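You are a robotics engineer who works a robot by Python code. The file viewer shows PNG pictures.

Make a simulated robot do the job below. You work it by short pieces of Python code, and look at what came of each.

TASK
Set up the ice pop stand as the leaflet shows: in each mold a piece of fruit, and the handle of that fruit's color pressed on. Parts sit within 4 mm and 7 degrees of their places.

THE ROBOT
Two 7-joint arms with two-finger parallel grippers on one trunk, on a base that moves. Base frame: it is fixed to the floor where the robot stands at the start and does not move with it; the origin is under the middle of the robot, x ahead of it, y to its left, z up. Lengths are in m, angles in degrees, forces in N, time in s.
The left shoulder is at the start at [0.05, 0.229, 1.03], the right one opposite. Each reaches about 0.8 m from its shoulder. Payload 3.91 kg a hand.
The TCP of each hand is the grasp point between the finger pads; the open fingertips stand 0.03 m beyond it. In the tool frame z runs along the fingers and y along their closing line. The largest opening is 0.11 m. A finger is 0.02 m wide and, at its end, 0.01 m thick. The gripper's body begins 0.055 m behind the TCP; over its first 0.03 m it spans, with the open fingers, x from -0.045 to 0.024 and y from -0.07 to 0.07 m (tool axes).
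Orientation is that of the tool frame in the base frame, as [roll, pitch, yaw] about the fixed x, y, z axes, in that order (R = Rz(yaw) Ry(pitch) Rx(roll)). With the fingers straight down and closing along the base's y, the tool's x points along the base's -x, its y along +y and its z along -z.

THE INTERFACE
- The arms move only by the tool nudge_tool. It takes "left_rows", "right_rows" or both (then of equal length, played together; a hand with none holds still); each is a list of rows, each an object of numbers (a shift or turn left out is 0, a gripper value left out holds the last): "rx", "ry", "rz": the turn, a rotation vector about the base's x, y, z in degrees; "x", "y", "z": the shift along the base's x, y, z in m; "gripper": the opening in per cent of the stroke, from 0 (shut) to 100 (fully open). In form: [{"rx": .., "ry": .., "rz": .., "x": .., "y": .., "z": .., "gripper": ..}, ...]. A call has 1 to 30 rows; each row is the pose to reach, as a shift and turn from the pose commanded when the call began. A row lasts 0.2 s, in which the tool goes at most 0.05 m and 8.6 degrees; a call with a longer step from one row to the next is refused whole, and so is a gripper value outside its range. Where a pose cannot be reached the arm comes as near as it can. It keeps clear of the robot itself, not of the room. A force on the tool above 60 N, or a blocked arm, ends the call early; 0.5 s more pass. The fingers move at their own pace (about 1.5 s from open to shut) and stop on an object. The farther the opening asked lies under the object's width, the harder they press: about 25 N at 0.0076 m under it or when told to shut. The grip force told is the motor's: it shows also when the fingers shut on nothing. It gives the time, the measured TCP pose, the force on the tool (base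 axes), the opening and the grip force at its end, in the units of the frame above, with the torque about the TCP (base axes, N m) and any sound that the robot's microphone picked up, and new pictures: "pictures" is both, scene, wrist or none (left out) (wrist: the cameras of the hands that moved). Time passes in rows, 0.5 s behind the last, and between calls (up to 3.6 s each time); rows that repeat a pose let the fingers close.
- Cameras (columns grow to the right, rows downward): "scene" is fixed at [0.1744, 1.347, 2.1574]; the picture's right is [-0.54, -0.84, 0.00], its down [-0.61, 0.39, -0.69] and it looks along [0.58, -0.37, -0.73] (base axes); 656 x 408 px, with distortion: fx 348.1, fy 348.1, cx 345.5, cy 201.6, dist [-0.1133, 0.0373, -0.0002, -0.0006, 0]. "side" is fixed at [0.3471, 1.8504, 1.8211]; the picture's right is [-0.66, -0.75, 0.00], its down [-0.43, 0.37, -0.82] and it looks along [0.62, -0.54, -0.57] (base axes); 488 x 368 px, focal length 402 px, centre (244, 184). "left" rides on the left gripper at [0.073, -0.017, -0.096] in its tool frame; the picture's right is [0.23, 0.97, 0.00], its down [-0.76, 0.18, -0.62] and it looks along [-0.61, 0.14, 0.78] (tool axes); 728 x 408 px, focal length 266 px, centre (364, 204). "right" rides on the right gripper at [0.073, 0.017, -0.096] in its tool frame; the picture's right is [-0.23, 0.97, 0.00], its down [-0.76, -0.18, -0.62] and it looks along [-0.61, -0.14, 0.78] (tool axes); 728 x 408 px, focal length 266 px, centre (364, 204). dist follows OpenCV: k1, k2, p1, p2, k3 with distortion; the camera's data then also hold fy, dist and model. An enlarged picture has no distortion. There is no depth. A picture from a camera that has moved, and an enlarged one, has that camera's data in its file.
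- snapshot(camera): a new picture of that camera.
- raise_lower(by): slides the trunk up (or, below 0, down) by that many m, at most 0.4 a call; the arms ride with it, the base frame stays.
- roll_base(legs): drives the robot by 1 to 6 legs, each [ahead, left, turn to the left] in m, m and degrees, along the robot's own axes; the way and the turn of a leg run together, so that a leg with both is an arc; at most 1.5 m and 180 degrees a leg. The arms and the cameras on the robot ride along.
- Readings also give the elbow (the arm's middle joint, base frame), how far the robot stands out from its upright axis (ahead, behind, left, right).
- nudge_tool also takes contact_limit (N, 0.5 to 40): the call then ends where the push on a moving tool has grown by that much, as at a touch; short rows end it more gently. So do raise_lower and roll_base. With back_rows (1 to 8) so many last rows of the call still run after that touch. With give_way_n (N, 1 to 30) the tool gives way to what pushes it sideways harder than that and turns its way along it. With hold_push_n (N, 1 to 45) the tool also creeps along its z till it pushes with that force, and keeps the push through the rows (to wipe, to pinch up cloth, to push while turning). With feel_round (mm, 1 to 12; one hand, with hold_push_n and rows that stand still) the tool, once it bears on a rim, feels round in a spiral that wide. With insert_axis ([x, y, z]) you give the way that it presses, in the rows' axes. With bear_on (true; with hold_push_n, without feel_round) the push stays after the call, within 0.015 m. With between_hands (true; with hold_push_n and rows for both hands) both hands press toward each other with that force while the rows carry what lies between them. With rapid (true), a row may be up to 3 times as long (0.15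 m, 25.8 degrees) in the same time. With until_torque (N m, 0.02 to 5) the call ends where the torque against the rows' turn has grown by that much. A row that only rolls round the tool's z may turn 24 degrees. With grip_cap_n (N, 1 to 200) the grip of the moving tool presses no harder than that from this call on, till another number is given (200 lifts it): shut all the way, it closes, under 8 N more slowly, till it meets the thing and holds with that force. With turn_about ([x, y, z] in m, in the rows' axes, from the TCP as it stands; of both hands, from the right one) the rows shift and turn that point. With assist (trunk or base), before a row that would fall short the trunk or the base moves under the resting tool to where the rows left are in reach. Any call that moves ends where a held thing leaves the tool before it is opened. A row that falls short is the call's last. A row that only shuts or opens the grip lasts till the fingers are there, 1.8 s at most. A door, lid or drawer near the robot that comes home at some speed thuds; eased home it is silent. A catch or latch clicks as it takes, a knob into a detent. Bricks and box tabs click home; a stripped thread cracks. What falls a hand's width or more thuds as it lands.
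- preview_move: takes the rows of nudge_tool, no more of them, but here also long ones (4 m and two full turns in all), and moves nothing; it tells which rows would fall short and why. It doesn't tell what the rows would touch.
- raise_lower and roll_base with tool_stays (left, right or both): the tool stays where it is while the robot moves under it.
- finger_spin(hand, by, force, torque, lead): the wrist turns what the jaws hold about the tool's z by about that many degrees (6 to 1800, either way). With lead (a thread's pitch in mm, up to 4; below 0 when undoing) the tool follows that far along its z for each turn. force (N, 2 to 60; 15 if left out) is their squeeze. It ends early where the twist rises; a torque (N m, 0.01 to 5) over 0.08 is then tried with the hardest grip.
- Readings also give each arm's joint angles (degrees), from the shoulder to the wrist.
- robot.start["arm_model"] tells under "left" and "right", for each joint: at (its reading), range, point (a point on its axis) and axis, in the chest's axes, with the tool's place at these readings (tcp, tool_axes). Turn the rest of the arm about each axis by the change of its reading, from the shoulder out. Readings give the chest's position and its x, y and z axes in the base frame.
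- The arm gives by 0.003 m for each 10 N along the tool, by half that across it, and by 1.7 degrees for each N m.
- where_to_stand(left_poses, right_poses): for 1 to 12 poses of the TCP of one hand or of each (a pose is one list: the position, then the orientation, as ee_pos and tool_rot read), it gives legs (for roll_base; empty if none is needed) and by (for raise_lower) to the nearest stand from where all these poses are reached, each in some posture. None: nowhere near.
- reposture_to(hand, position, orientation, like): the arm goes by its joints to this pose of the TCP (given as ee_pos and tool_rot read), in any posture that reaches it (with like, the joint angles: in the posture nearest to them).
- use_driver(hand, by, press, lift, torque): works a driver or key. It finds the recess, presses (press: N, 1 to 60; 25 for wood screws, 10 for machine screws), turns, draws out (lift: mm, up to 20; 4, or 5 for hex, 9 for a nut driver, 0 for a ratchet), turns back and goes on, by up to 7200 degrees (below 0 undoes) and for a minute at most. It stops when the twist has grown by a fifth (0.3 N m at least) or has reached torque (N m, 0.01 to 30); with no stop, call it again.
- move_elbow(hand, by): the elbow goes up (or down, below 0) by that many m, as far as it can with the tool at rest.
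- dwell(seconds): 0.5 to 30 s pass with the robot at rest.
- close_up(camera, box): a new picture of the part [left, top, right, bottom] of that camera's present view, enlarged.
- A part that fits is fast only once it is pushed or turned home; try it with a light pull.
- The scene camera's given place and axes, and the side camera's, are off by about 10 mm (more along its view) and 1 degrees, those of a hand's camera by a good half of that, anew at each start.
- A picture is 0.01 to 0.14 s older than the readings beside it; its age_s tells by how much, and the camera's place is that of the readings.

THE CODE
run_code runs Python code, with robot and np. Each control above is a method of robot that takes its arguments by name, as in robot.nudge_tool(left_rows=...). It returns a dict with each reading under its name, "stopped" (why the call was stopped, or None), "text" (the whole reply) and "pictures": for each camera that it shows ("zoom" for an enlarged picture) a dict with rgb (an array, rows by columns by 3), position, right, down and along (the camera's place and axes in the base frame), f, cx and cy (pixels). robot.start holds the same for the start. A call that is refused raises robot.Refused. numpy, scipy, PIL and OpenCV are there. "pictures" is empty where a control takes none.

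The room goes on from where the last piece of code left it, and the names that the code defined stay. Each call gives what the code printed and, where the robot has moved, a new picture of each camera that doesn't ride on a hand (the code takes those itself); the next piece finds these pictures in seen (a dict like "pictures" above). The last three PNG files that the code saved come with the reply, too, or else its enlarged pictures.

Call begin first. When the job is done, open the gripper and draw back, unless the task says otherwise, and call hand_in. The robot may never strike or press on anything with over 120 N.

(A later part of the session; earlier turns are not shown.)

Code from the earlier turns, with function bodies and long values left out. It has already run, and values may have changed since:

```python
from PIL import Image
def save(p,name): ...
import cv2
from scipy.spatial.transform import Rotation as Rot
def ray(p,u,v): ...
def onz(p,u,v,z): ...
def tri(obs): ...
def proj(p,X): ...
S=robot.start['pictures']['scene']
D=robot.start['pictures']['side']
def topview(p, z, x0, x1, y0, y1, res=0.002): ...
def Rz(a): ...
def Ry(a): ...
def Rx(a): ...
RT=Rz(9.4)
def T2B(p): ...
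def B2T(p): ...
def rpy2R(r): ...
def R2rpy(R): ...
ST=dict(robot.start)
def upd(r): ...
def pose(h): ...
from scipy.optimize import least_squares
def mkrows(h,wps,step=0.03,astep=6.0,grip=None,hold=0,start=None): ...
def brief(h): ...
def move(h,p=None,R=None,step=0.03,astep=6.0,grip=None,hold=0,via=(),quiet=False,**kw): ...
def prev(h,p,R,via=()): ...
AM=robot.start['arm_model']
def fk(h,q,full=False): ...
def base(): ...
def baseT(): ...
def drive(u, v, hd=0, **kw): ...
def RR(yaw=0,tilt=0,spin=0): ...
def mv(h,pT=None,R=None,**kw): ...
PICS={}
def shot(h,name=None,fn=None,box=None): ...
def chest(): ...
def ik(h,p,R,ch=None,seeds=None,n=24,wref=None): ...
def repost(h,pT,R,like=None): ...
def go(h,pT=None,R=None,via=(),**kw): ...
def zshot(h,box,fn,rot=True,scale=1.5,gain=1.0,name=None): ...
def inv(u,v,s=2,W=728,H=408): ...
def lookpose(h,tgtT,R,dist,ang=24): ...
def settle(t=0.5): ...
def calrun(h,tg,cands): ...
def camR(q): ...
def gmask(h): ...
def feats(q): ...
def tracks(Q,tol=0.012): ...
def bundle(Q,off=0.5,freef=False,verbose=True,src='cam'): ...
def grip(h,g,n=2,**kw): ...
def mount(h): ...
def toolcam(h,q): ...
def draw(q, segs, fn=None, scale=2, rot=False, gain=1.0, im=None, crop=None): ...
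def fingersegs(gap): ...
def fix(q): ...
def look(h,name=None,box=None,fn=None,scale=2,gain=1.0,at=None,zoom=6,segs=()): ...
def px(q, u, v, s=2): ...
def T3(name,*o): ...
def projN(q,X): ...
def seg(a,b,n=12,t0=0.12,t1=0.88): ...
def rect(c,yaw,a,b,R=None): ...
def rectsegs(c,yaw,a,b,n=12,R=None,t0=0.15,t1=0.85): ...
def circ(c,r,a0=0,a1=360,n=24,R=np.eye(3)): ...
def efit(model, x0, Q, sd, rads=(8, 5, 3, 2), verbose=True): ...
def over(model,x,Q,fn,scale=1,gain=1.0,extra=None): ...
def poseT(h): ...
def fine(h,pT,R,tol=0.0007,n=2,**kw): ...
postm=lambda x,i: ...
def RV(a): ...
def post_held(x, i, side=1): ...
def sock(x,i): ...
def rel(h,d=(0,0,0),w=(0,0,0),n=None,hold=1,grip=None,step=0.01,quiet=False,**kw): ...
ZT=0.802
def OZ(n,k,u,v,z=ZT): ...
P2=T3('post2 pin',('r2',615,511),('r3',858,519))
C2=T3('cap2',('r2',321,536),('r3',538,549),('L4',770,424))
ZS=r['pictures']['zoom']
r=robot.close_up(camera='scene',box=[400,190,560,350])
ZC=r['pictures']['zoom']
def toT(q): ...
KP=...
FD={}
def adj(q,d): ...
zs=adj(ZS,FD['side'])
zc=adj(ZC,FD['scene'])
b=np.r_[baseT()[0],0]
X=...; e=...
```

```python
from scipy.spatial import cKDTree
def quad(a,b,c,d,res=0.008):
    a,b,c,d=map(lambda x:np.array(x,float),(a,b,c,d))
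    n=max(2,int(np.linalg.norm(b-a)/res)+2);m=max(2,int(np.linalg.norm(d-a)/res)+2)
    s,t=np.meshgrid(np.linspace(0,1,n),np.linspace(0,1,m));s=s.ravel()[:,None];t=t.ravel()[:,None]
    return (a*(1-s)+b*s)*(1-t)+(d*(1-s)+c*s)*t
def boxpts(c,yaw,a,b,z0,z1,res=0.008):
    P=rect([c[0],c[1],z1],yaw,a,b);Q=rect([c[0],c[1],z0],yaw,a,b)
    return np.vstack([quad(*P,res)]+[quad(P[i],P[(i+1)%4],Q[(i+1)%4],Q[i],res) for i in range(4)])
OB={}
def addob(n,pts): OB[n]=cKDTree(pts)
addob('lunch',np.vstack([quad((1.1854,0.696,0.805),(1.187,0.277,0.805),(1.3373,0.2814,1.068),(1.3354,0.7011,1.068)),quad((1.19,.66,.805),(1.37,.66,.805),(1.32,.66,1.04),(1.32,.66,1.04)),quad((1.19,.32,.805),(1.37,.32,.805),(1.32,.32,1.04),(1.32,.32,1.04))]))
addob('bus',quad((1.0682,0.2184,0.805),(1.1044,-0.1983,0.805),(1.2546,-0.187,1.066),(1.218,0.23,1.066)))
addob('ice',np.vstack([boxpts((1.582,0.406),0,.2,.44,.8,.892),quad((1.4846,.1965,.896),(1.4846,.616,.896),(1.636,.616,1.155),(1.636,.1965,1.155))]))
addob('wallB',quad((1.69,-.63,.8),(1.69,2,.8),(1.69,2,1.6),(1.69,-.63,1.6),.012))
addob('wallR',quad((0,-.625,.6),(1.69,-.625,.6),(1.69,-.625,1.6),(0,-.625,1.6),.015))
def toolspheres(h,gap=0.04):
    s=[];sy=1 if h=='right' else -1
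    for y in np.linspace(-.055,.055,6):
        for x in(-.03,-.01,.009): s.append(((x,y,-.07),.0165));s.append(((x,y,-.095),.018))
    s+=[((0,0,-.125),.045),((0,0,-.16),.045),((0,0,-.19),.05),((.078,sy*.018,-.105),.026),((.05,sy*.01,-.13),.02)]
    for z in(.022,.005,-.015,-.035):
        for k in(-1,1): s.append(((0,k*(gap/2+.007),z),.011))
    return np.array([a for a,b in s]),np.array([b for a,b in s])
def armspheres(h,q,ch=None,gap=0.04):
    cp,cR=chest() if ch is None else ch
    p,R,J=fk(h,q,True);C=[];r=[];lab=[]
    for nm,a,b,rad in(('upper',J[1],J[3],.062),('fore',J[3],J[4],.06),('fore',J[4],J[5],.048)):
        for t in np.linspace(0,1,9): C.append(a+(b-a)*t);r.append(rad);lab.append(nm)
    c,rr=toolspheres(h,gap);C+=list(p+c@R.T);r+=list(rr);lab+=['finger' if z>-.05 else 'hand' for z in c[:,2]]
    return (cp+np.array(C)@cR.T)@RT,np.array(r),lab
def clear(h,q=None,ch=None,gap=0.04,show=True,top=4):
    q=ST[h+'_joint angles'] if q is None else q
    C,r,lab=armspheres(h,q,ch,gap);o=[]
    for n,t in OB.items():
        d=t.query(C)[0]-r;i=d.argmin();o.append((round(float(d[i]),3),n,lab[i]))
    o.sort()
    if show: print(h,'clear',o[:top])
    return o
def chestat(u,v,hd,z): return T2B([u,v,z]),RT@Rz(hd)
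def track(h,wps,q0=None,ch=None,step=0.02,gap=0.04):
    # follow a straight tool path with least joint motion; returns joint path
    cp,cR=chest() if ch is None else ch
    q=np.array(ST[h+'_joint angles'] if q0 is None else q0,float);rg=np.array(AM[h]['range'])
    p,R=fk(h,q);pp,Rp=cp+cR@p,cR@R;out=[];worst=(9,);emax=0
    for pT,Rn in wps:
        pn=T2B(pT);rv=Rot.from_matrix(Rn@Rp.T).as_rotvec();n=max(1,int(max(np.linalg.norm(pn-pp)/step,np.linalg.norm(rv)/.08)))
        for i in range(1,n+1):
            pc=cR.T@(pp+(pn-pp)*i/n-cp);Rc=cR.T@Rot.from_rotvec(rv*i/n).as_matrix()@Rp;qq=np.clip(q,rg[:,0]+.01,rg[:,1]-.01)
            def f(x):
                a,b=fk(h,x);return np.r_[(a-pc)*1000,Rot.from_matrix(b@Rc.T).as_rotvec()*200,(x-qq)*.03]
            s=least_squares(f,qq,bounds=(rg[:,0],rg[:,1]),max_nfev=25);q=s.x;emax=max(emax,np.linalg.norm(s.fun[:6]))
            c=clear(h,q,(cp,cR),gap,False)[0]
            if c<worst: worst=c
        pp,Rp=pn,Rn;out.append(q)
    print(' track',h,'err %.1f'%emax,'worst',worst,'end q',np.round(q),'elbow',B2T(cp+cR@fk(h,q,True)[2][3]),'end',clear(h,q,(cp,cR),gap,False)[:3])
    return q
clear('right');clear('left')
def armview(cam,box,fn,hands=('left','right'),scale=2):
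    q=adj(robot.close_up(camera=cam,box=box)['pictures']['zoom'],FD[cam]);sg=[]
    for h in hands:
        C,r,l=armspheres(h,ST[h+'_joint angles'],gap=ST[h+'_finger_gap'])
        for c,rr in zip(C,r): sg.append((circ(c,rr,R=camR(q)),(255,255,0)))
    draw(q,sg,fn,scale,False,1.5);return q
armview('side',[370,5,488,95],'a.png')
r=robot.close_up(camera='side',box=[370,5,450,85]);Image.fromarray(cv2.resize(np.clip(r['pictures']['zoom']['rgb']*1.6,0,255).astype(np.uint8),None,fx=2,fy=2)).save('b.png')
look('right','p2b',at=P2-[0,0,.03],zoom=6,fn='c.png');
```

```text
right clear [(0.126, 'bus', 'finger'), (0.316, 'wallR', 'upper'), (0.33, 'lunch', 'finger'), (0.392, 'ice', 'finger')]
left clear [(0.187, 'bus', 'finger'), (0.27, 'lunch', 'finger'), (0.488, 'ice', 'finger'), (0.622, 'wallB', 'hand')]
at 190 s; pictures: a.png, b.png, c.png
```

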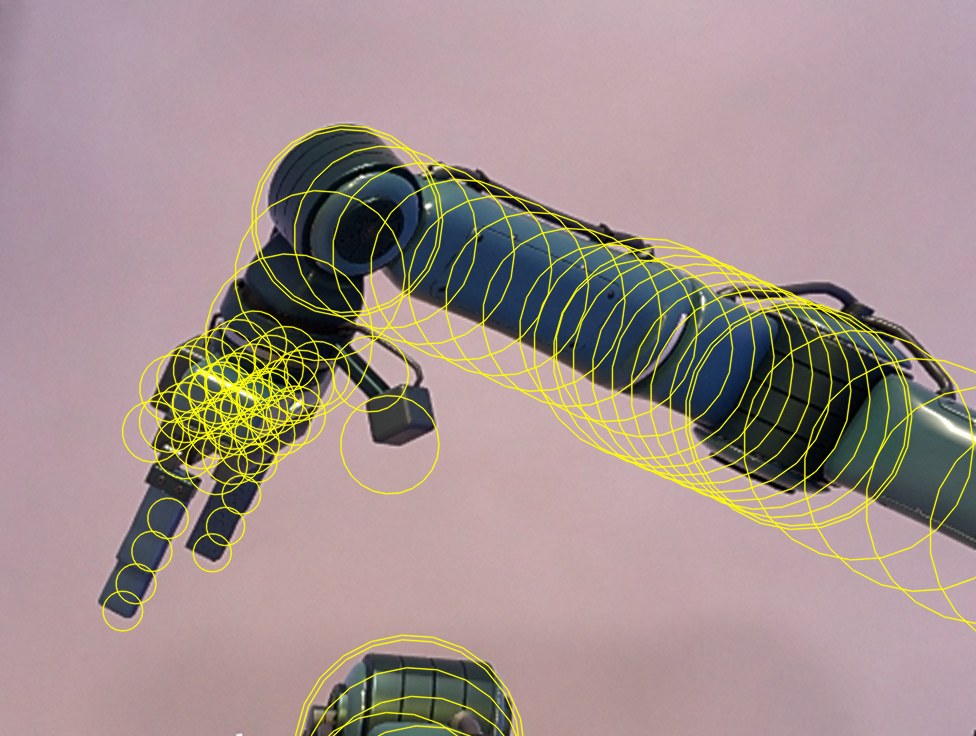

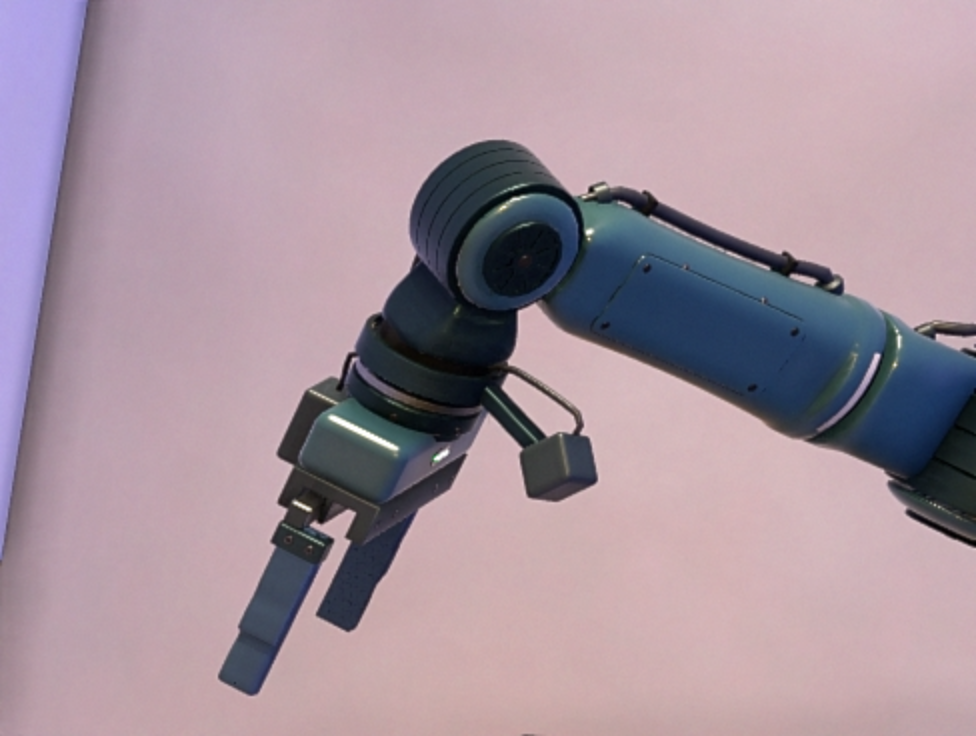

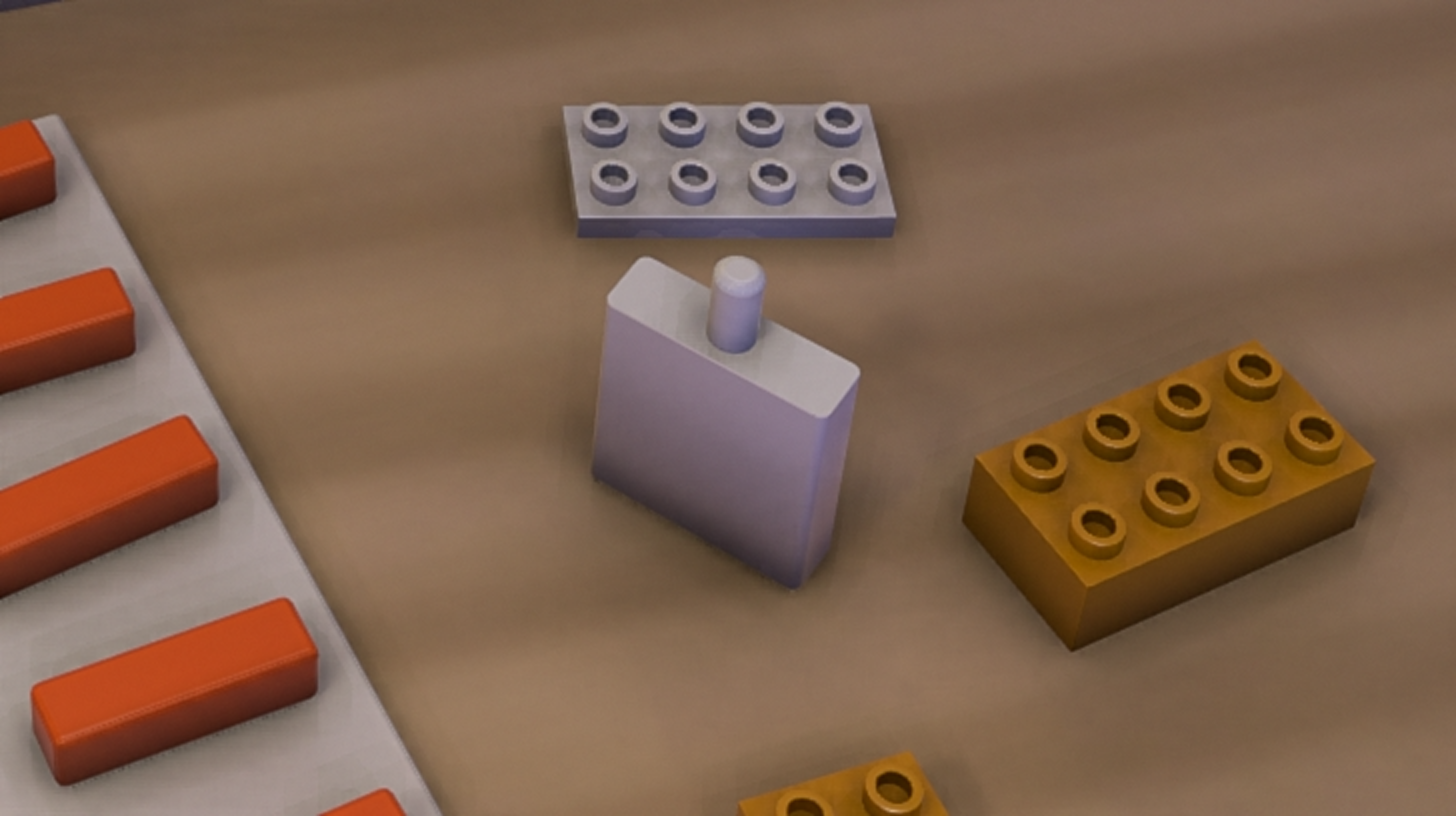

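```python
q=PICS['p2b'];cs=[onz(*px(q,*a),.8503) for a in[(604,297),(643,253),(864,370),(824,421)]];c=np.mean(cs,0);d=(cs[0]+cs[1]-cs[2]-cs[3])/2
POST2=efit(postm,[*c,np.degrees(np.arctan2(d[1],d[0]))],[q],[.003,.003,.0005,3])
def tryst(h,pT,R,stands,n=6,gap=0.04):
    for s in stands:
        ch=chestat(*s);o=ik(h,T2B(pT),R,ch,seeds=[np.array([90,30,-80,50,80,-80,40.])],n=n)
        print(s,'none' if not o else '')
        for qq,m,e in o[:2]: print('    ',np.round(qq),round(m),e,clear(h,qq,ch,gap,False)[:3])
tryst('right',[*POST2[:2],.858],RR(POST2[3],0),[(.78,-.1,40,1.2),(.78,-.1,50,1.2),(.78,-.1,60,1.2),(.78,-.1,50,1.12),(.80,-.05,30,1.15),(.76,-.1,60,1.15)])
print('cap2')
for tilt in(0,15,30):
    print(tilt);tryst('right',[1.61,.126,.836],RR(0,tilt),[(.80,.2,60,1.22),(.82,.2,80,1.22),(.82,.1,80,1.22)],n=4)
```

```text
fit [ 1.511  -0.2207  0.852  37.3943] med res px 0.15 n 45
(0.78, -0.1, 40, 1.2) 
     [ 62.  61. -73.  52.  84. -75.  -8.] 40 [ 1.2489 -0.3461  1.1253] [(0.096, 'bus', 'fore'), (0.104, 'wallB', 'hand'), (0.217, 'wallR', 'upper')]
     [ 77.  11. 102.  52.  94.  75. 118.] 34 [ 1.2402 -0.1174  1.1281] [(-0.003, 'bus', 'fore'), (0.104, 'wallB', 'hand'), (0.32, 'wallR', 'upper')]
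(0.78, -0.1, 50, 1.2) 
     [ 67.  79. -92.  61.  98. -66.  -6.] 49 [ 1.2647 -0.3453  1.1673] [(0.104, 'wallB', 'hand'), (0.113, 'bus', 'fore'), (0.218, 'wallR', 'upper')]
     [ 43.  77. -60.  61.  90. -71.  -6.] 44 [ 1.2581 -0.3513  1.1447] [(0.104, 'wallB', 'hand'), (0.107, 'bus', 'fore'), (0.212, 'wallR', 'upper')]
(0.78, -0.1, 60, 1.2) 
     [ 26.  94. -65.  66. 111. -57. -10.] 53 [ 1.2755 -0.3208  1.2058] [(0.104, 'wallB', 'hand'), (0.113, 'bus', 'upper'), (0.242, 'wallR', 'upper')]
     [ 68.  29. 102.  66. 107.  82. 103.] 33 [ 1.2696 -0.0484  1.0974] [(-0.02, 'bus', 'upper'), (0.104, 'wallB', 'hand'), (0.276, 'lunch', 'upper')]
(0.78, -0.1, 50, 1.12) 
     [ 56.  83. -65.  68.  90. -81.  -4.] 34 [ 1.2535 -0.3678  1.0971] [(0.099, 'bus', 'upper'), (0.104, 'wallB', 'hand'), (0.195, 'wallR', 'upper')]
     [ 98.  21. 114.  68.  72.  69. 108.] 33 [ 1.2674 -0.0776  1.1509] [(0.02, 'bus', 'upper'), (0.104, 'wallB', 'hand'), (0.313, 'lunch', 'upper')]
(0.8, -0.05, 30, 1.15) 
     [ 73.  55. -80.  54.  85. -81.  -9.] 34 [ 1.2401 -0.3416  1.0966] [(0.086, 'bus', 'fore'), (0.104, 'wallB', 'hand'), (0.221, 'wallR', 'upper')]
     [ 91.   6. 117.  54.  72.  69. 117.] 29 [ 1.2485 -0.1139  1.1485] [(0.019, 'bus', 'fore'), (0.104, 'wallB', 'hand'), (0.33, 'ice', 'hand')]
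(0.76, -0.1, 60, 1.15) 
     [ 35.  95. -64.  64. 108. -66. -11.] 49 [ 1.2531 -0.3247  1.1623] [(0.091, 'bus', 'upper'), (0.104, 'wallB', 'hand'), (0.238, 'wallR', 'upper')]
     [ 95.  38. 116.  64.  72.  66. 106.] 31 [ 1.277  -0.0708  1.1629] [(0.033, 'bus', 'upper'), (0.104, 'wallB', 'hand'), (0.308, 'lunch', 'upper')]
cap2
0
(0.8, 0.2, 60, 1.22) none
(0.82, 0.2, 80, 1.22) 
     [ -39.   65.   39.   34.  -99.   73. -170.] 2 [1.325  0.0972 1.1172] [(-0.002, 'ice', 'hand'), (0.021, 'bus', 'upper'), (0.03, 'wallB', 'hand')]
(0.82, 0.1, 80, 1.22) 
     [-16.  84. -32.  39. 128. -58.  18.] 36 [1.3579 0.0609 1.1763] [(-0.002, 'ice', 'hand'), (0.03, 'wallB', 'hand'), (0.065, 'bus', 'upper')]
     [ -26.   73.   12.   39.  -87.   69. -157.] 15 [1.344  0.0374 1.1346] [(-0.002, 'ice', 'hand'), (0.03, 'wallB', 'hand'), (0.036, 'bus', 'upper')]
15
(0.8, 0.2, 60, 1.22) 
     [ 38.  77. -68.  48.  94. -49.  30.] 46 [1.3112 0.0305 1.1571] [(-0.006, 'ice', 'hand'), (0.045, 'bus', 'upper'), (0.053, 'wallB', 'hand')]
     [  17.   73.  -32.   48. -101.   56. -151.] 21 [1.3005 0.0225 1.1286] [(-0.006, 'ice', 'hand'), (0.018, 'bus', 'upper'), (0.053, 'wallB', 'hand')]
(0.82, 0.2, 80, 1.22) 
     [-31.  98. -66.  59.  21.  25. 157.] 15 [1.3625 0.1765 1.2397] [(-0.006, 'ice', 'hand'), (0.053, 'wallB', 'hand'), (0.102, 'bus', 'upper')]
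     [ -47.   51.   56.   59. -119.   65. -158.] 14 [1.2797 0.0429 1.0862] [(-0.02, 'bus', 'upper'), (-0.006, 'ice', 'hand'), (0.053, 'wallB', 'hand')]
(0.82, 0.1, 80, 1.22) 
     [ 25.  96. -88.  61. 126. -30.  34.] 38 [1.3592 0.0516 1.2298] [(-0.006, 'ice', 'hand'), (0.053, 'wallB', 'hand'), (0.099, 'bus', 'upper')]
     [ -41.   60.   40.   61. -117.   63. -143.] 25 [ 1.3106 -0.0193  1.101 ] [(-0.006, 'ice', 'hand'), (0.002, 'bus', 'upper'), (0.053, 'wallB', 'hand')]
30
(0.8, 0.2, 60, 1.22) 
     [ 22.  83. -59.  64.  70. -33.  59.] 62 [1.3029 0.0017 1.1736] [(-0.011, 'ice', 'hand'), (0.056, 'bus', 'upper'), (0.058, 'wallB', 'finger')]
     [ 21.  28.  58.  64.  -3. -68.  -3.] 47 [1.2156 0.1383 0.9762] [(-0.057, 'bus', 'upper'), (-0.011, 'ice', 'hand'), (0.058, 'wallB', 'finger')]
(0.82, 0.2, 80, 1.22) 
     [ -9. 100. -84.  72. 103.   7.  71.] 47 [1.3594 0.1637 1.255 ] [(-0.011, 'ice', 'hand'), (0.058, 'wallB', 'finger'), (0.11, 'bus', 'upper')]
     [ 14.  31. 101.  72.  -8. -72. -24.] 43 [1.2369 0.236  0.9702] [(-0.055, 'bus', 'upper'), (-0.011, 'ice', 'hand'), (-0.005, 'lunch', 'fore')]
(0.82, 0.1, 80, 1.22) 
     [  9.  99. -79.  74.  68. -15.  96.] 48 [1.3588 0.0552 1.2475] [(-0.011, 'ice', 'hand'), (0.058, 'wallB', 'finger'), (0.108, 'bus', 'upper')]
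     [ 18.  26.  85.  74. -11. -71.  -9.] 44 [1.2193 0.1653 0.9629] [(-0.048, 'bus', 'upper'), (-0.011, 'ice', 'hand'), (0.058, 'wallB', 'finger')]
at 190 s; pictures: none, as the robot has not moved
```

```python
def rob(x,y,z):
    b,hd=baseT();return np.r_[b,0]+Rz(hd)@np.array([x,y,z])
def RRr(yaw=0,tilt=0,spin=0): return RR(yaw+baseT()[1],tilt,spin)
go('right',rob(.43,-.28,1.2),RRr(0,15))
drive(0.70,-0.08,50)
clear('right');clear('left')
def bodyview(box=[380,130,560,350],fn='a.png'):
    q=adj(robot.close_up(camera='scene',box=box)['pictures']['zoom'],FD['scene'])
    draw(q,[(seg((1.04,-.6,.8),(1.04,1.8,.8),40,0,1),(0,255,0))],fn,2,False,1.5);return q
ZC=bodyview()
ZS=adj(robot.close_up(camera='side',box=[360,130,488,330])['pictures']['zoom'],FD['side']);draw(ZS,[],'b.png',2,False,1.5);
```

```text
right T [ 1.1135 -0.1831  1.1988] rpyT [ 179.9   15.6 -179.4] F [0.1, 0.0, 0.1] gap 0.1097 gf 0.0 q [89.4, 62.8, -64.6, 116.0, 88.3, -102.9, 51.2] elbT [ 0.8894 -0.4018  1.2661]
   err mm 2.2 deg 0.7
STOPPED: stopped in leg 1: the robot was blocked (the scanner: something stands in an arm's way); the commanded pose is now the measured one
baseT (array([ 0.7001, -0.0731]), 0.0) stands [0.46, 0.295, 0.566, 0.565] chest z 1.257
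right clear [(-0.006, 'wallR', 'upper'), (0.201, 'bus', 'finger'), (0.531, 'wallB', 'hand'), (0.628, 'lunch', 'hand')]
left clear [(0.153, 'bus', 'finger'), (0.266, 'lunch', 'finger'), (0.47, 'ice', 'finger'), (0.603, 'wallB', 'hand')]
at 199 s; pictures: scene, side, a.png, b.png
```

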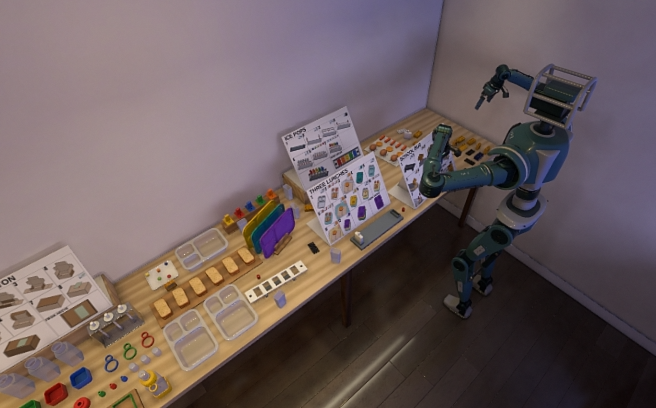

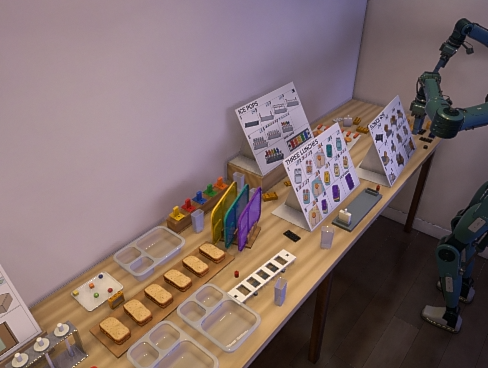

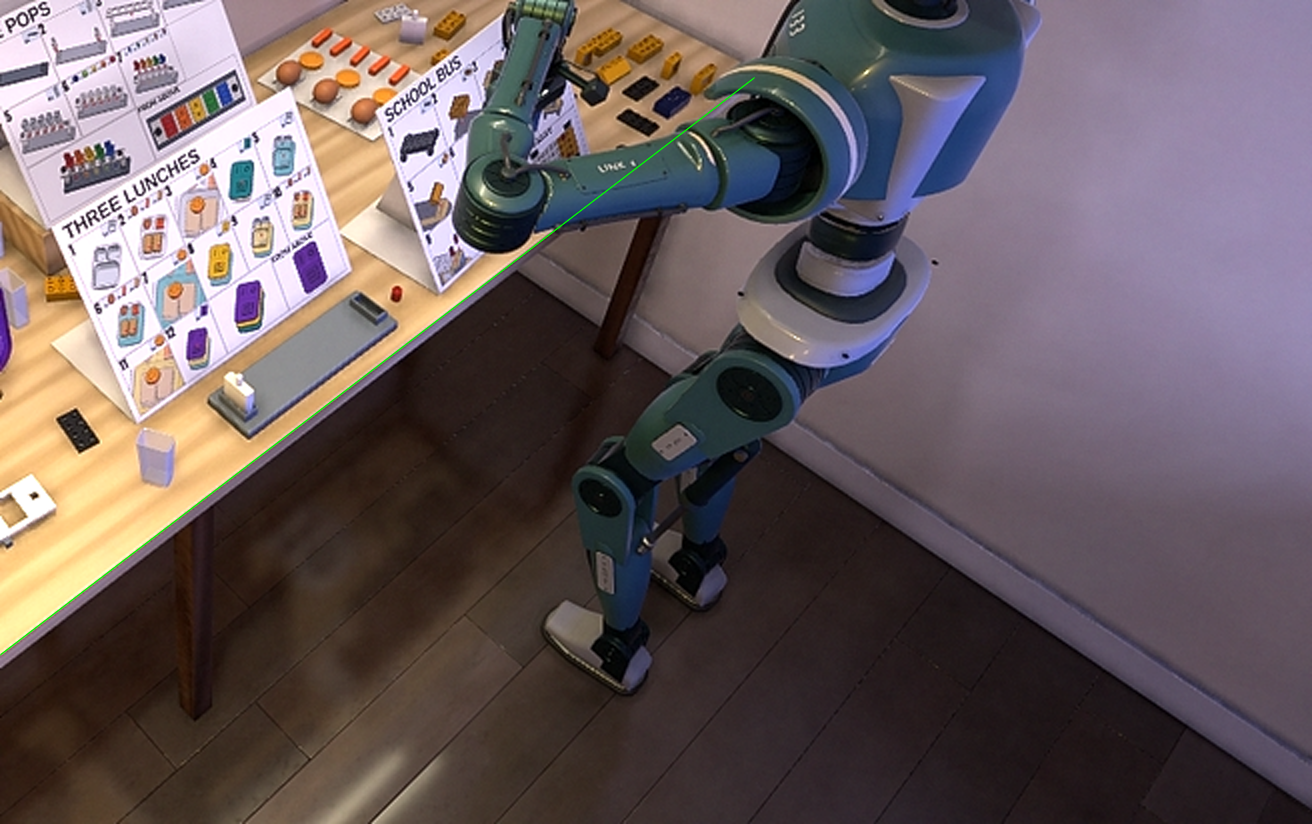

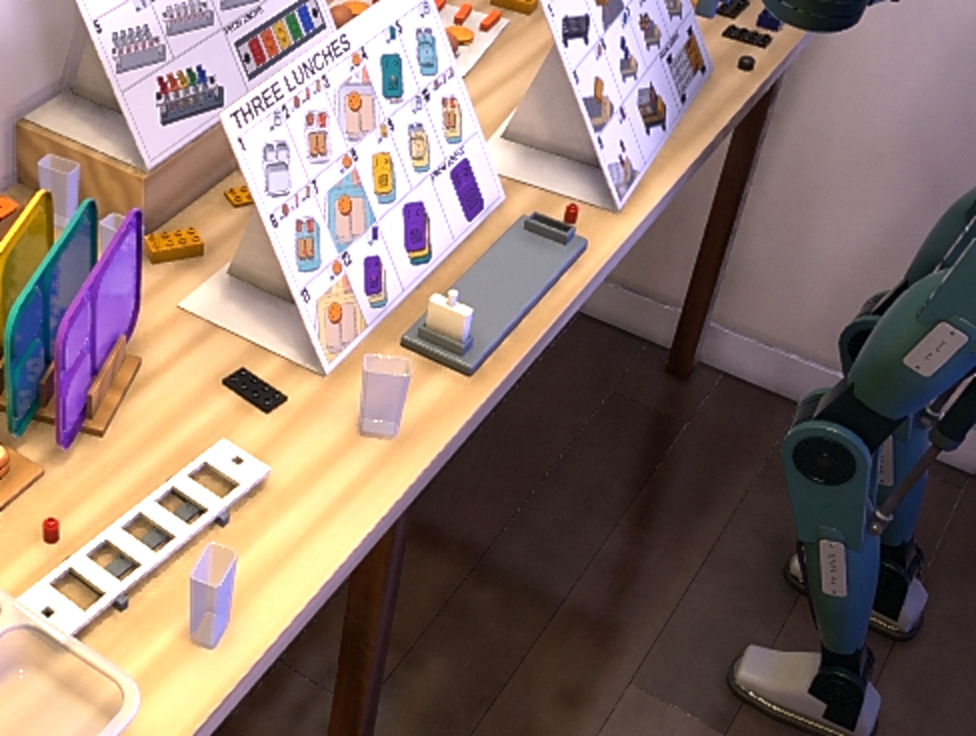

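```python
BODY=np.array([(.15,.19),(.15,-.19),(.07,.215),(.07,-.215),(-.12,.22),(-.12,-.22),(-.295,.12),(-.295,-.12),(.16,0)])
def chkdrive(path):
    b,hd=baseT();cur=np.r_[b,hd];z=ST['chest position'][2];worst=(9,)
    for nx in path:
        nx=np.array(nx,float);n=max(2,int(max(np.linalg.norm((nx-cur)[:2])/.03,abs(nx-cur)[2]/4)))
        for t in np.linspace(0,1,n+1)[1:]:
            s=cur+(nx-cur)*t
            for h in('left','right'):
                c=clear(h,None,chestat(*s,z),ST[h+'_finger_gap'],False)[0]
                if c<worst[:3]: worst=c+(h,)
        cur=nx
    return worst
def drv(*path,margin=0.03):
    # each waypoint is a pure shift or a pure turn
    w=chkdrive(path);print('drive worst',w)
    if w[0]<margin: raise Exception('too near')
    for s in path:
        r=drive(*s)
        if r is not None and r['stopped']: raise Exception('stopped')
drv((0.70,0.05,0),margin=-0.01)
drv((0.70,0.05,50),(0.78,-0.08,50))
clear('right');clear('left');ZC=bodyview()
```

```text
drive worst (0.025, 'wallR', 'upper', 'right')
baseT (array([0.6966, 0.0454]), -0.09999999999999964) stands [0.46, 0.295, 0.568, 0.564] chest z 1.2569
drive worst (0.1, 'bus', 'finger', 'right')
baseT (array([0.7036, 0.0557]), 50.6) stands [0.46, 0.295, 0.566, 0.565] chest z 1.256
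baseT (array([ 0.7797, -0.0793]), 50.300000000000004) stands [0.459, 0.295, 0.565, 0.566] chest z 1.2572
right clear [(0.103, 'bus', 'finger'), (0.221, 'lunch', 'finger'), (0.324, 'ice', 'finger'), (0.326, 'wallR', 'upper')]
left clear [(0.346, 'bus', 'finger'), (0.435, 'lunch', 'finger'), (0.656, 'ice', 'hand'), (0.669, 'wallR', 'upper')]
at 205 s; pictures: scene, side, a.png
```

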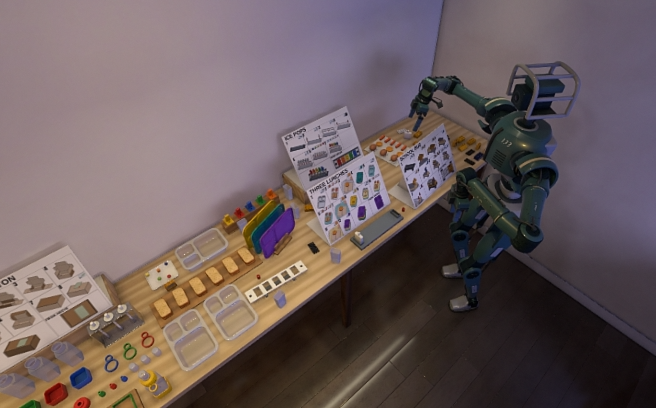

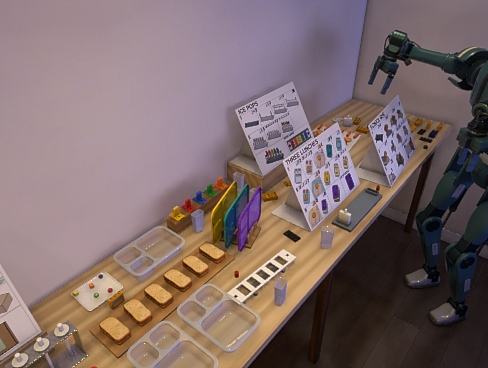

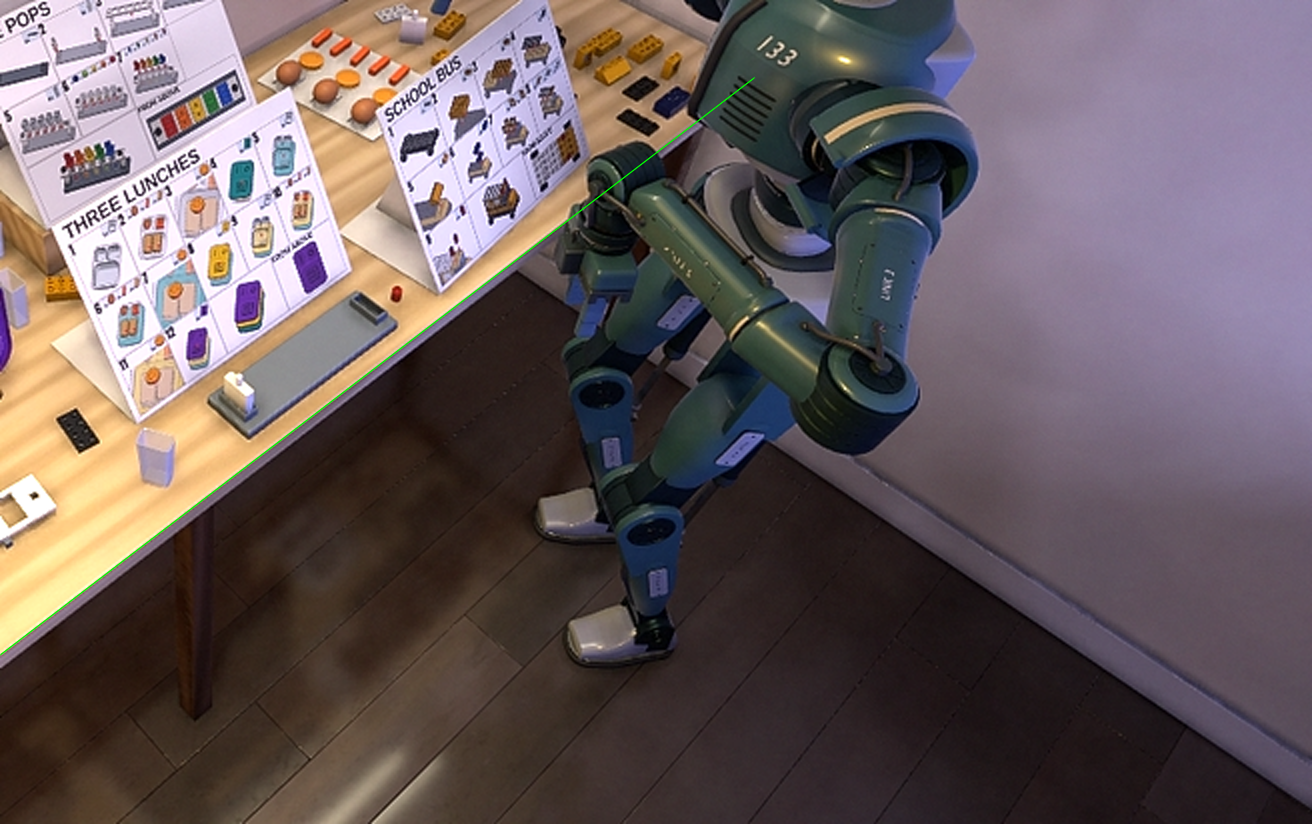

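```python
R2=RR(POST2[3],0)
W=[([1.42,-0.17,1.17],RR(45,5)),([1.49,-0.235,1.02],R2),([*POST2[:2],0.93],R2),([*POST2[:2],0.858],R2)]
track('right',W)
print(prev('right',T2B(W[-1][0]),W[-1][1],[(T2B(a),b) for a,b in W[:-1]]))
go('right',*W[0],grip=40);clear('right')
go('right',*W[1]);clear('right')
settle();q=look('right','p2c',at=POST2[:3],zoom=4,fn='a.png',segs=[(s,(0,255,0)) for s in postm(POST2,0)])
```

```text
track right err 0.0 worst (0.103, 'bus', 'finger') end q [ 56.  74. -90.  52. 104. -59. -14.] elbow [ 1.2654 -0.3075  1.1981] end [(0.104, 'bus', 'fore'), (0.104, 'wallB', 'hand'), (0.256, 'wallR', 'upper')]
every row is in reach
right T [ 1.4191 -0.1707  1.1703] rpyT [ 179.8    4.7 -135.2] F [0.3, -0.2, -0.3] gap 0.0435 gf 0.1 q [79.6, 95.5, -61.9, 96.5, 92.7, -102.8, 6.8] elbT [ 1.2183 -0.3946  1.2696]
   err mm 1.2 deg 0.4
right clear [(0.16, 'bus', 'finger'), (0.168, 'wallR', 'upper'), (0.198, 'wallB', 'hand'), (0.383, 'ice', 'hand')]
right T [ 1.4888 -0.2356  1.0195] rpyT [-179.8    0.4 -142.3] F [-0.1, 0.2, 0.2] gap 0.0435 gf 0.0 q [65.6, 92.3, -75.7, 75.4, 93.3, -80.0, -4.5] elbT [ 1.2292 -0.3804  1.2573]
   err mm 1.4 deg 0.5
right clear [(0.127, 'wallB', 'hand'), (0.164, 'bus', 'hand'), (0.182, 'wallR', 'upper'), (0.368, 'ice', 'hand')]
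at 210 s; pictures: scene, side, a.png
```

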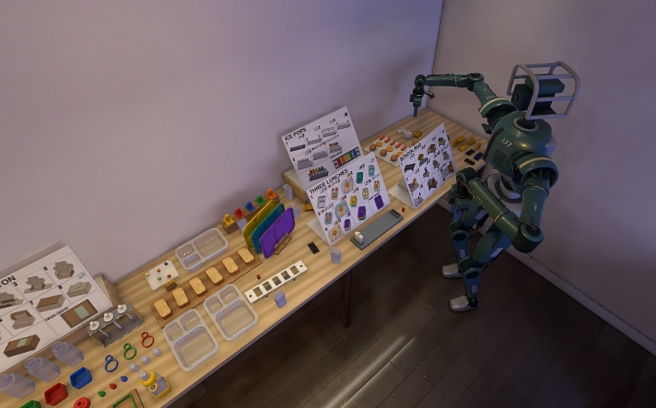

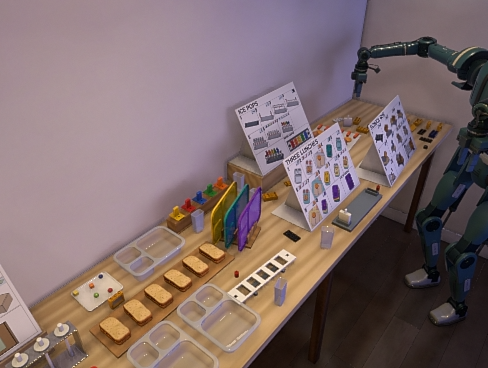

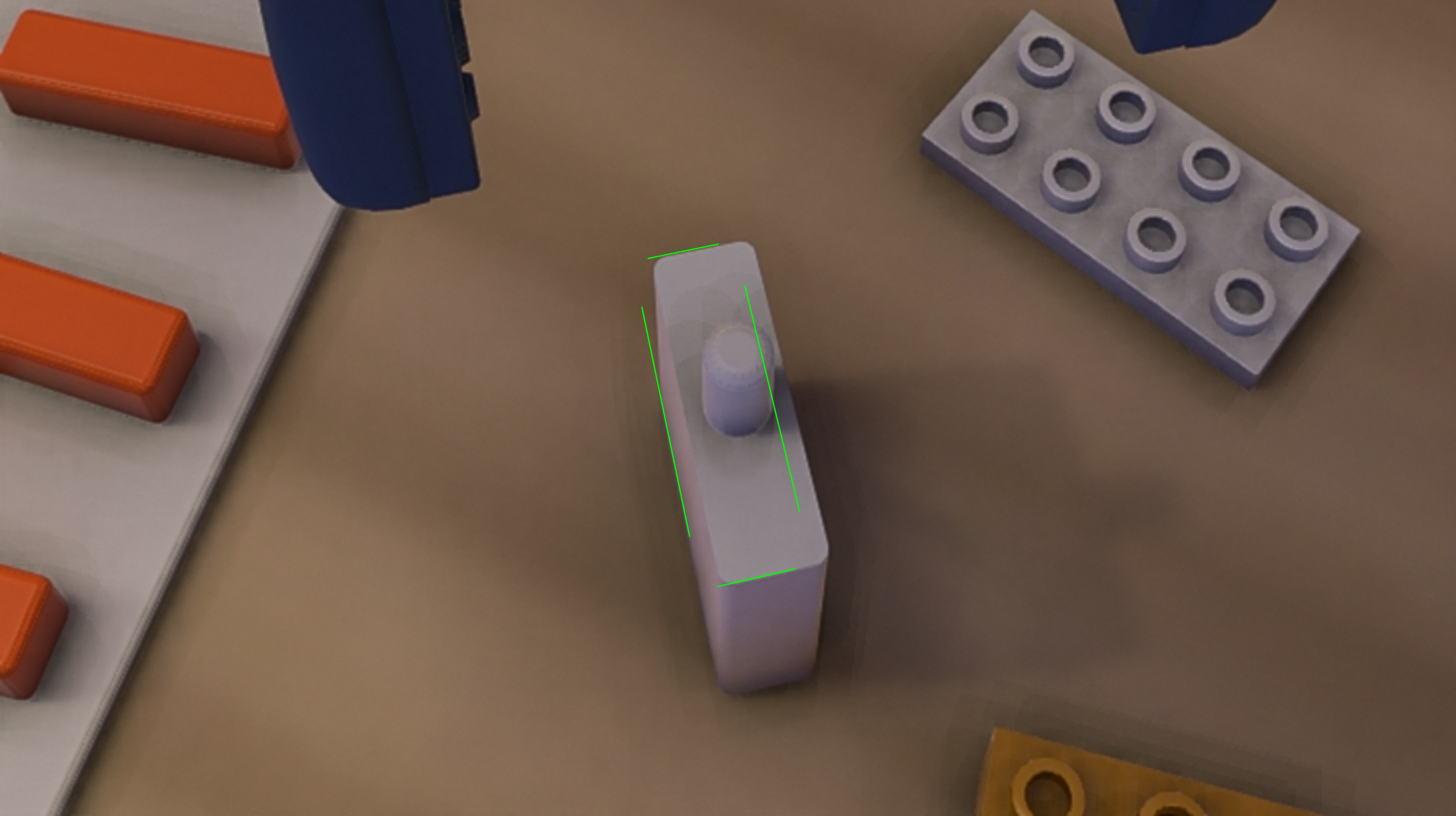

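```python
look('right','c2a',at=C2,zoom=6,fn='b.png')
POST2=efit(postm,POST2+[.0012,-.002,-.001,0],[PICS['p2b'],PICS['p2c']],[.003,.003,.002,3],rads=(10,6,3,2))
R2=RR(POST2[3],0)
fine('right',[*POST2[:2],0.925],R2);clear('right')
q=look('right','p2d',at=POST2[:3],zoom=3,fn='a.png',segs=[(s,(0,255,0)) for s in postm(POST2,0)])
x=efit(postm,POST2,[q],[.002,.002,.001,2]);print(q['ptool'],R2rpy(q['Rtool']))
```

```text
fit [ 1.5134 -0.2222  0.8489 37.273 ] med res px 0.50 n 92
right T [ 1.5136 -0.2218  0.9234] rpyT [ 179.6   -0.2 -142.5] F [0.1, -0.1, -0.3] gap 0.0435 gf 0.1 q [57.4, 80.3, -79.6, 59.1, 97.2, -68.9, -10.5] elbT [ 1.2548 -0.3368  1.221 ]
right clear [(0.1, 'wallB', 'hand'), (0.137, 'bus', 'fore'), (0.229, 'wallR', 'upper'), (0.343, 'ice', 'hand')]
fit [ 1.5127 -0.2217  0.8509 37.3955] med res px 0.06 n 47
[ 1.5139 -0.2223  0.9237] [np.float64(179.60943040268603), np.float64(-0.1830776068411495), np.float64(-142.46364964999194)]
at 213 s; pictures: scene, side, b.png, a.png
```

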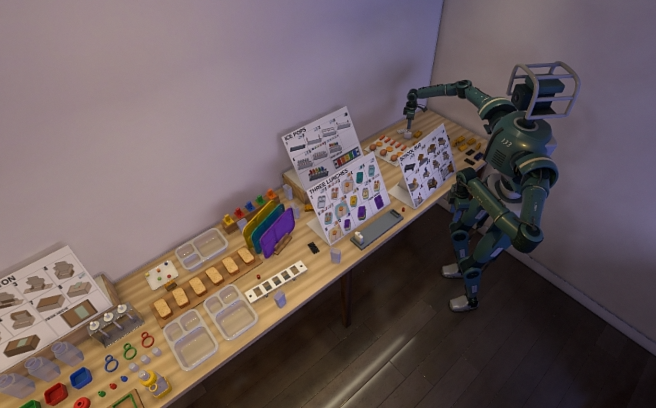

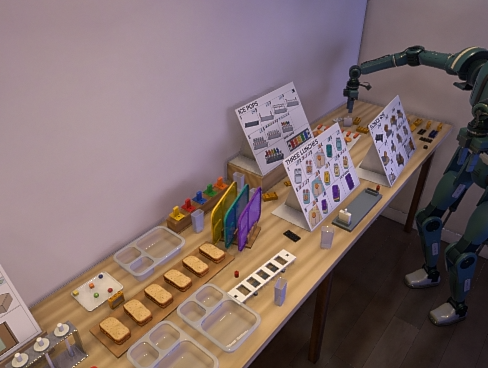

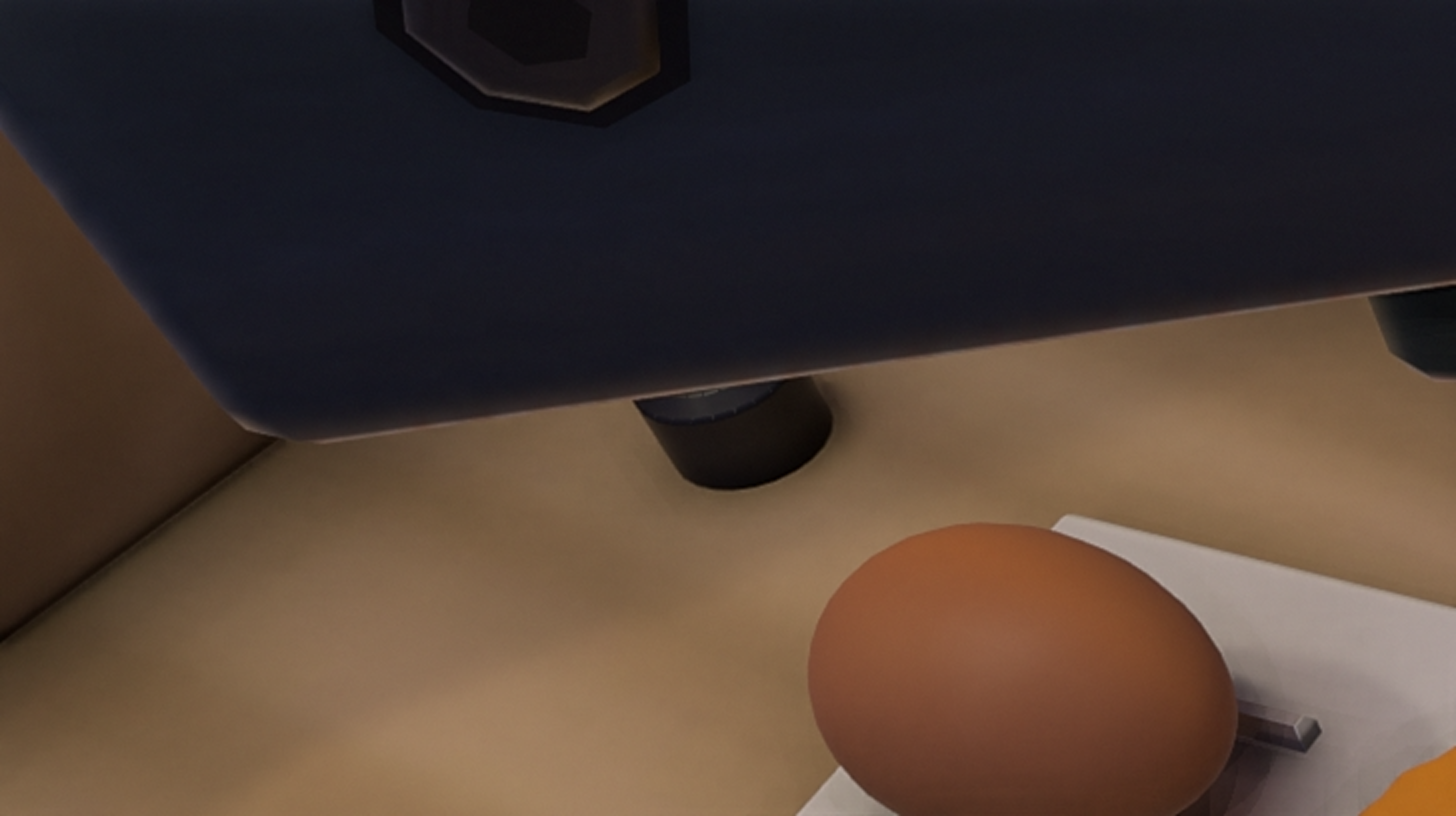

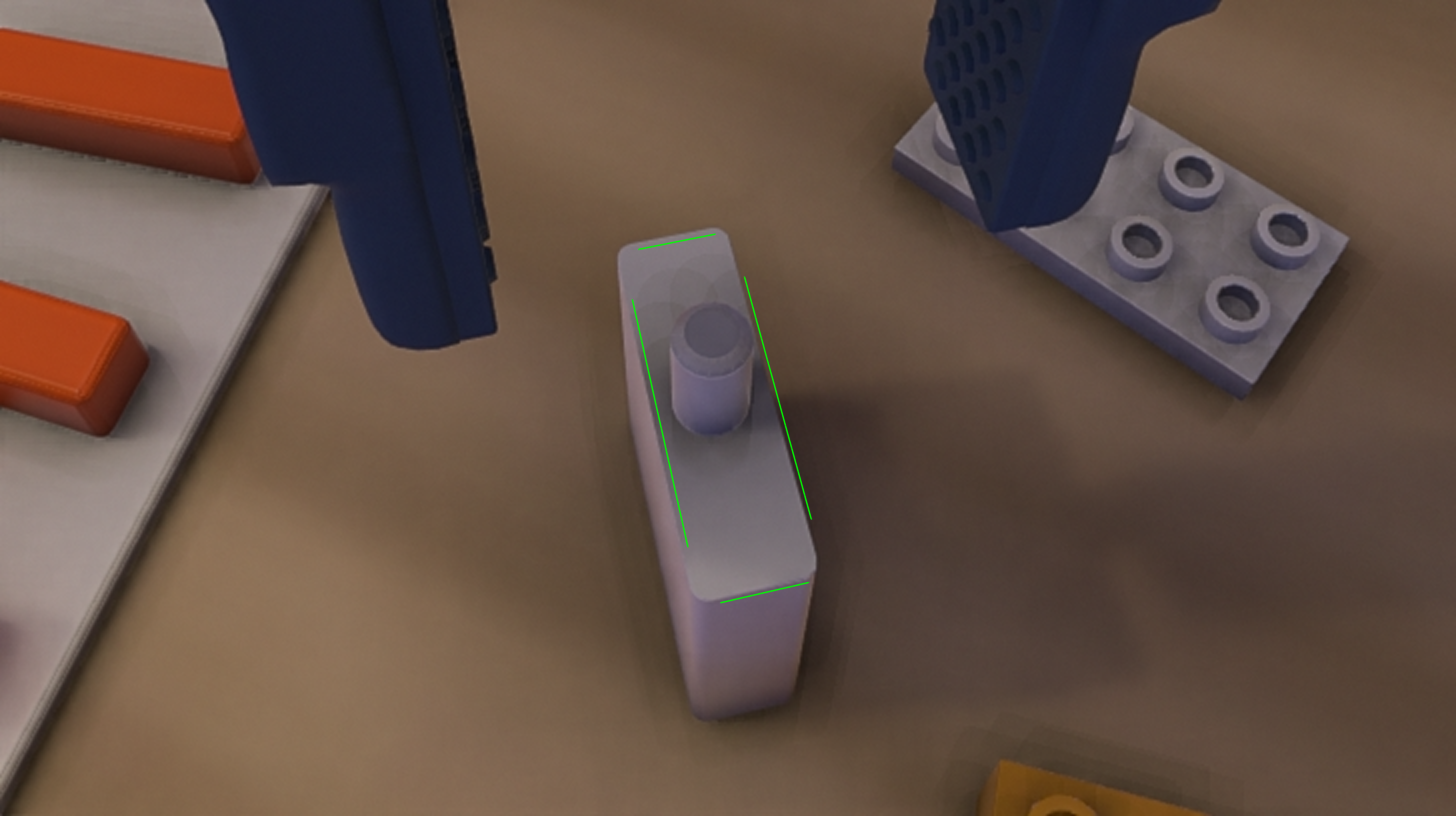

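```python
d=np.r_[x[:2],0.858]-q['ptool']
rel('right',d,step=0.012,hold=2);clear('right')
grip('right',0,n=3,grip_cap_n=25)
rel('right',[0,0,.06],step=.012)
go('right',[1.49,-0.235,1.02],R2,quiet=True);go('right',[1.42,-0.17,1.2],RR(45,8),quiet=True)
go('right',rob(.43,-.28,1.22),RRr(0,15));clear('right')
look('right',fn='a.png',scale=1);
```

```text
right [ 1.5119 -0.2218  0.8581] [ 179.6   -0.2 -142.5] F_T [-0.3 -0.1  0.6] M_T [0.01 0.01 0.02] gap 0.0435
right clear [(0.102, 'bus', 'fore'), (0.102, 'wallB', 'hand'), (0.253, 'wallR', 'upper'), (0.333, 'ice', 'hand')]
right gap 0.0128 gf 25.0 F [-0.5, 0.4, -0.1]
right [ 1.5125 -0.2226  0.9185] [ 179.6   -0.3 -142.5] F_T [-0.8  0.  -1. ] M_T [-0.01 -0.02 -0.02] gap 0.0128
right T [1.2697 0.0736 1.2195] rpyT [ 179.8   15.3 -129.8] F [0.8, 0.3, 0.2] gap 0.0127 gf 25.0 q [80.5, 56.9, -48.5, 113.3, 85.4, -113.6, 50.5] elbT [ 1.2945 -0.2117  1.24  ]
   err mm 0.6 deg 0.4
right clear [(0.114, 'bus', 'upper'), (0.232, 'lunch', 'finger'), (0.335, 'ice', 'finger'), (0.335, 'wallB', 'upper')]
at 223 s; pictures: scene, side, a.png
```

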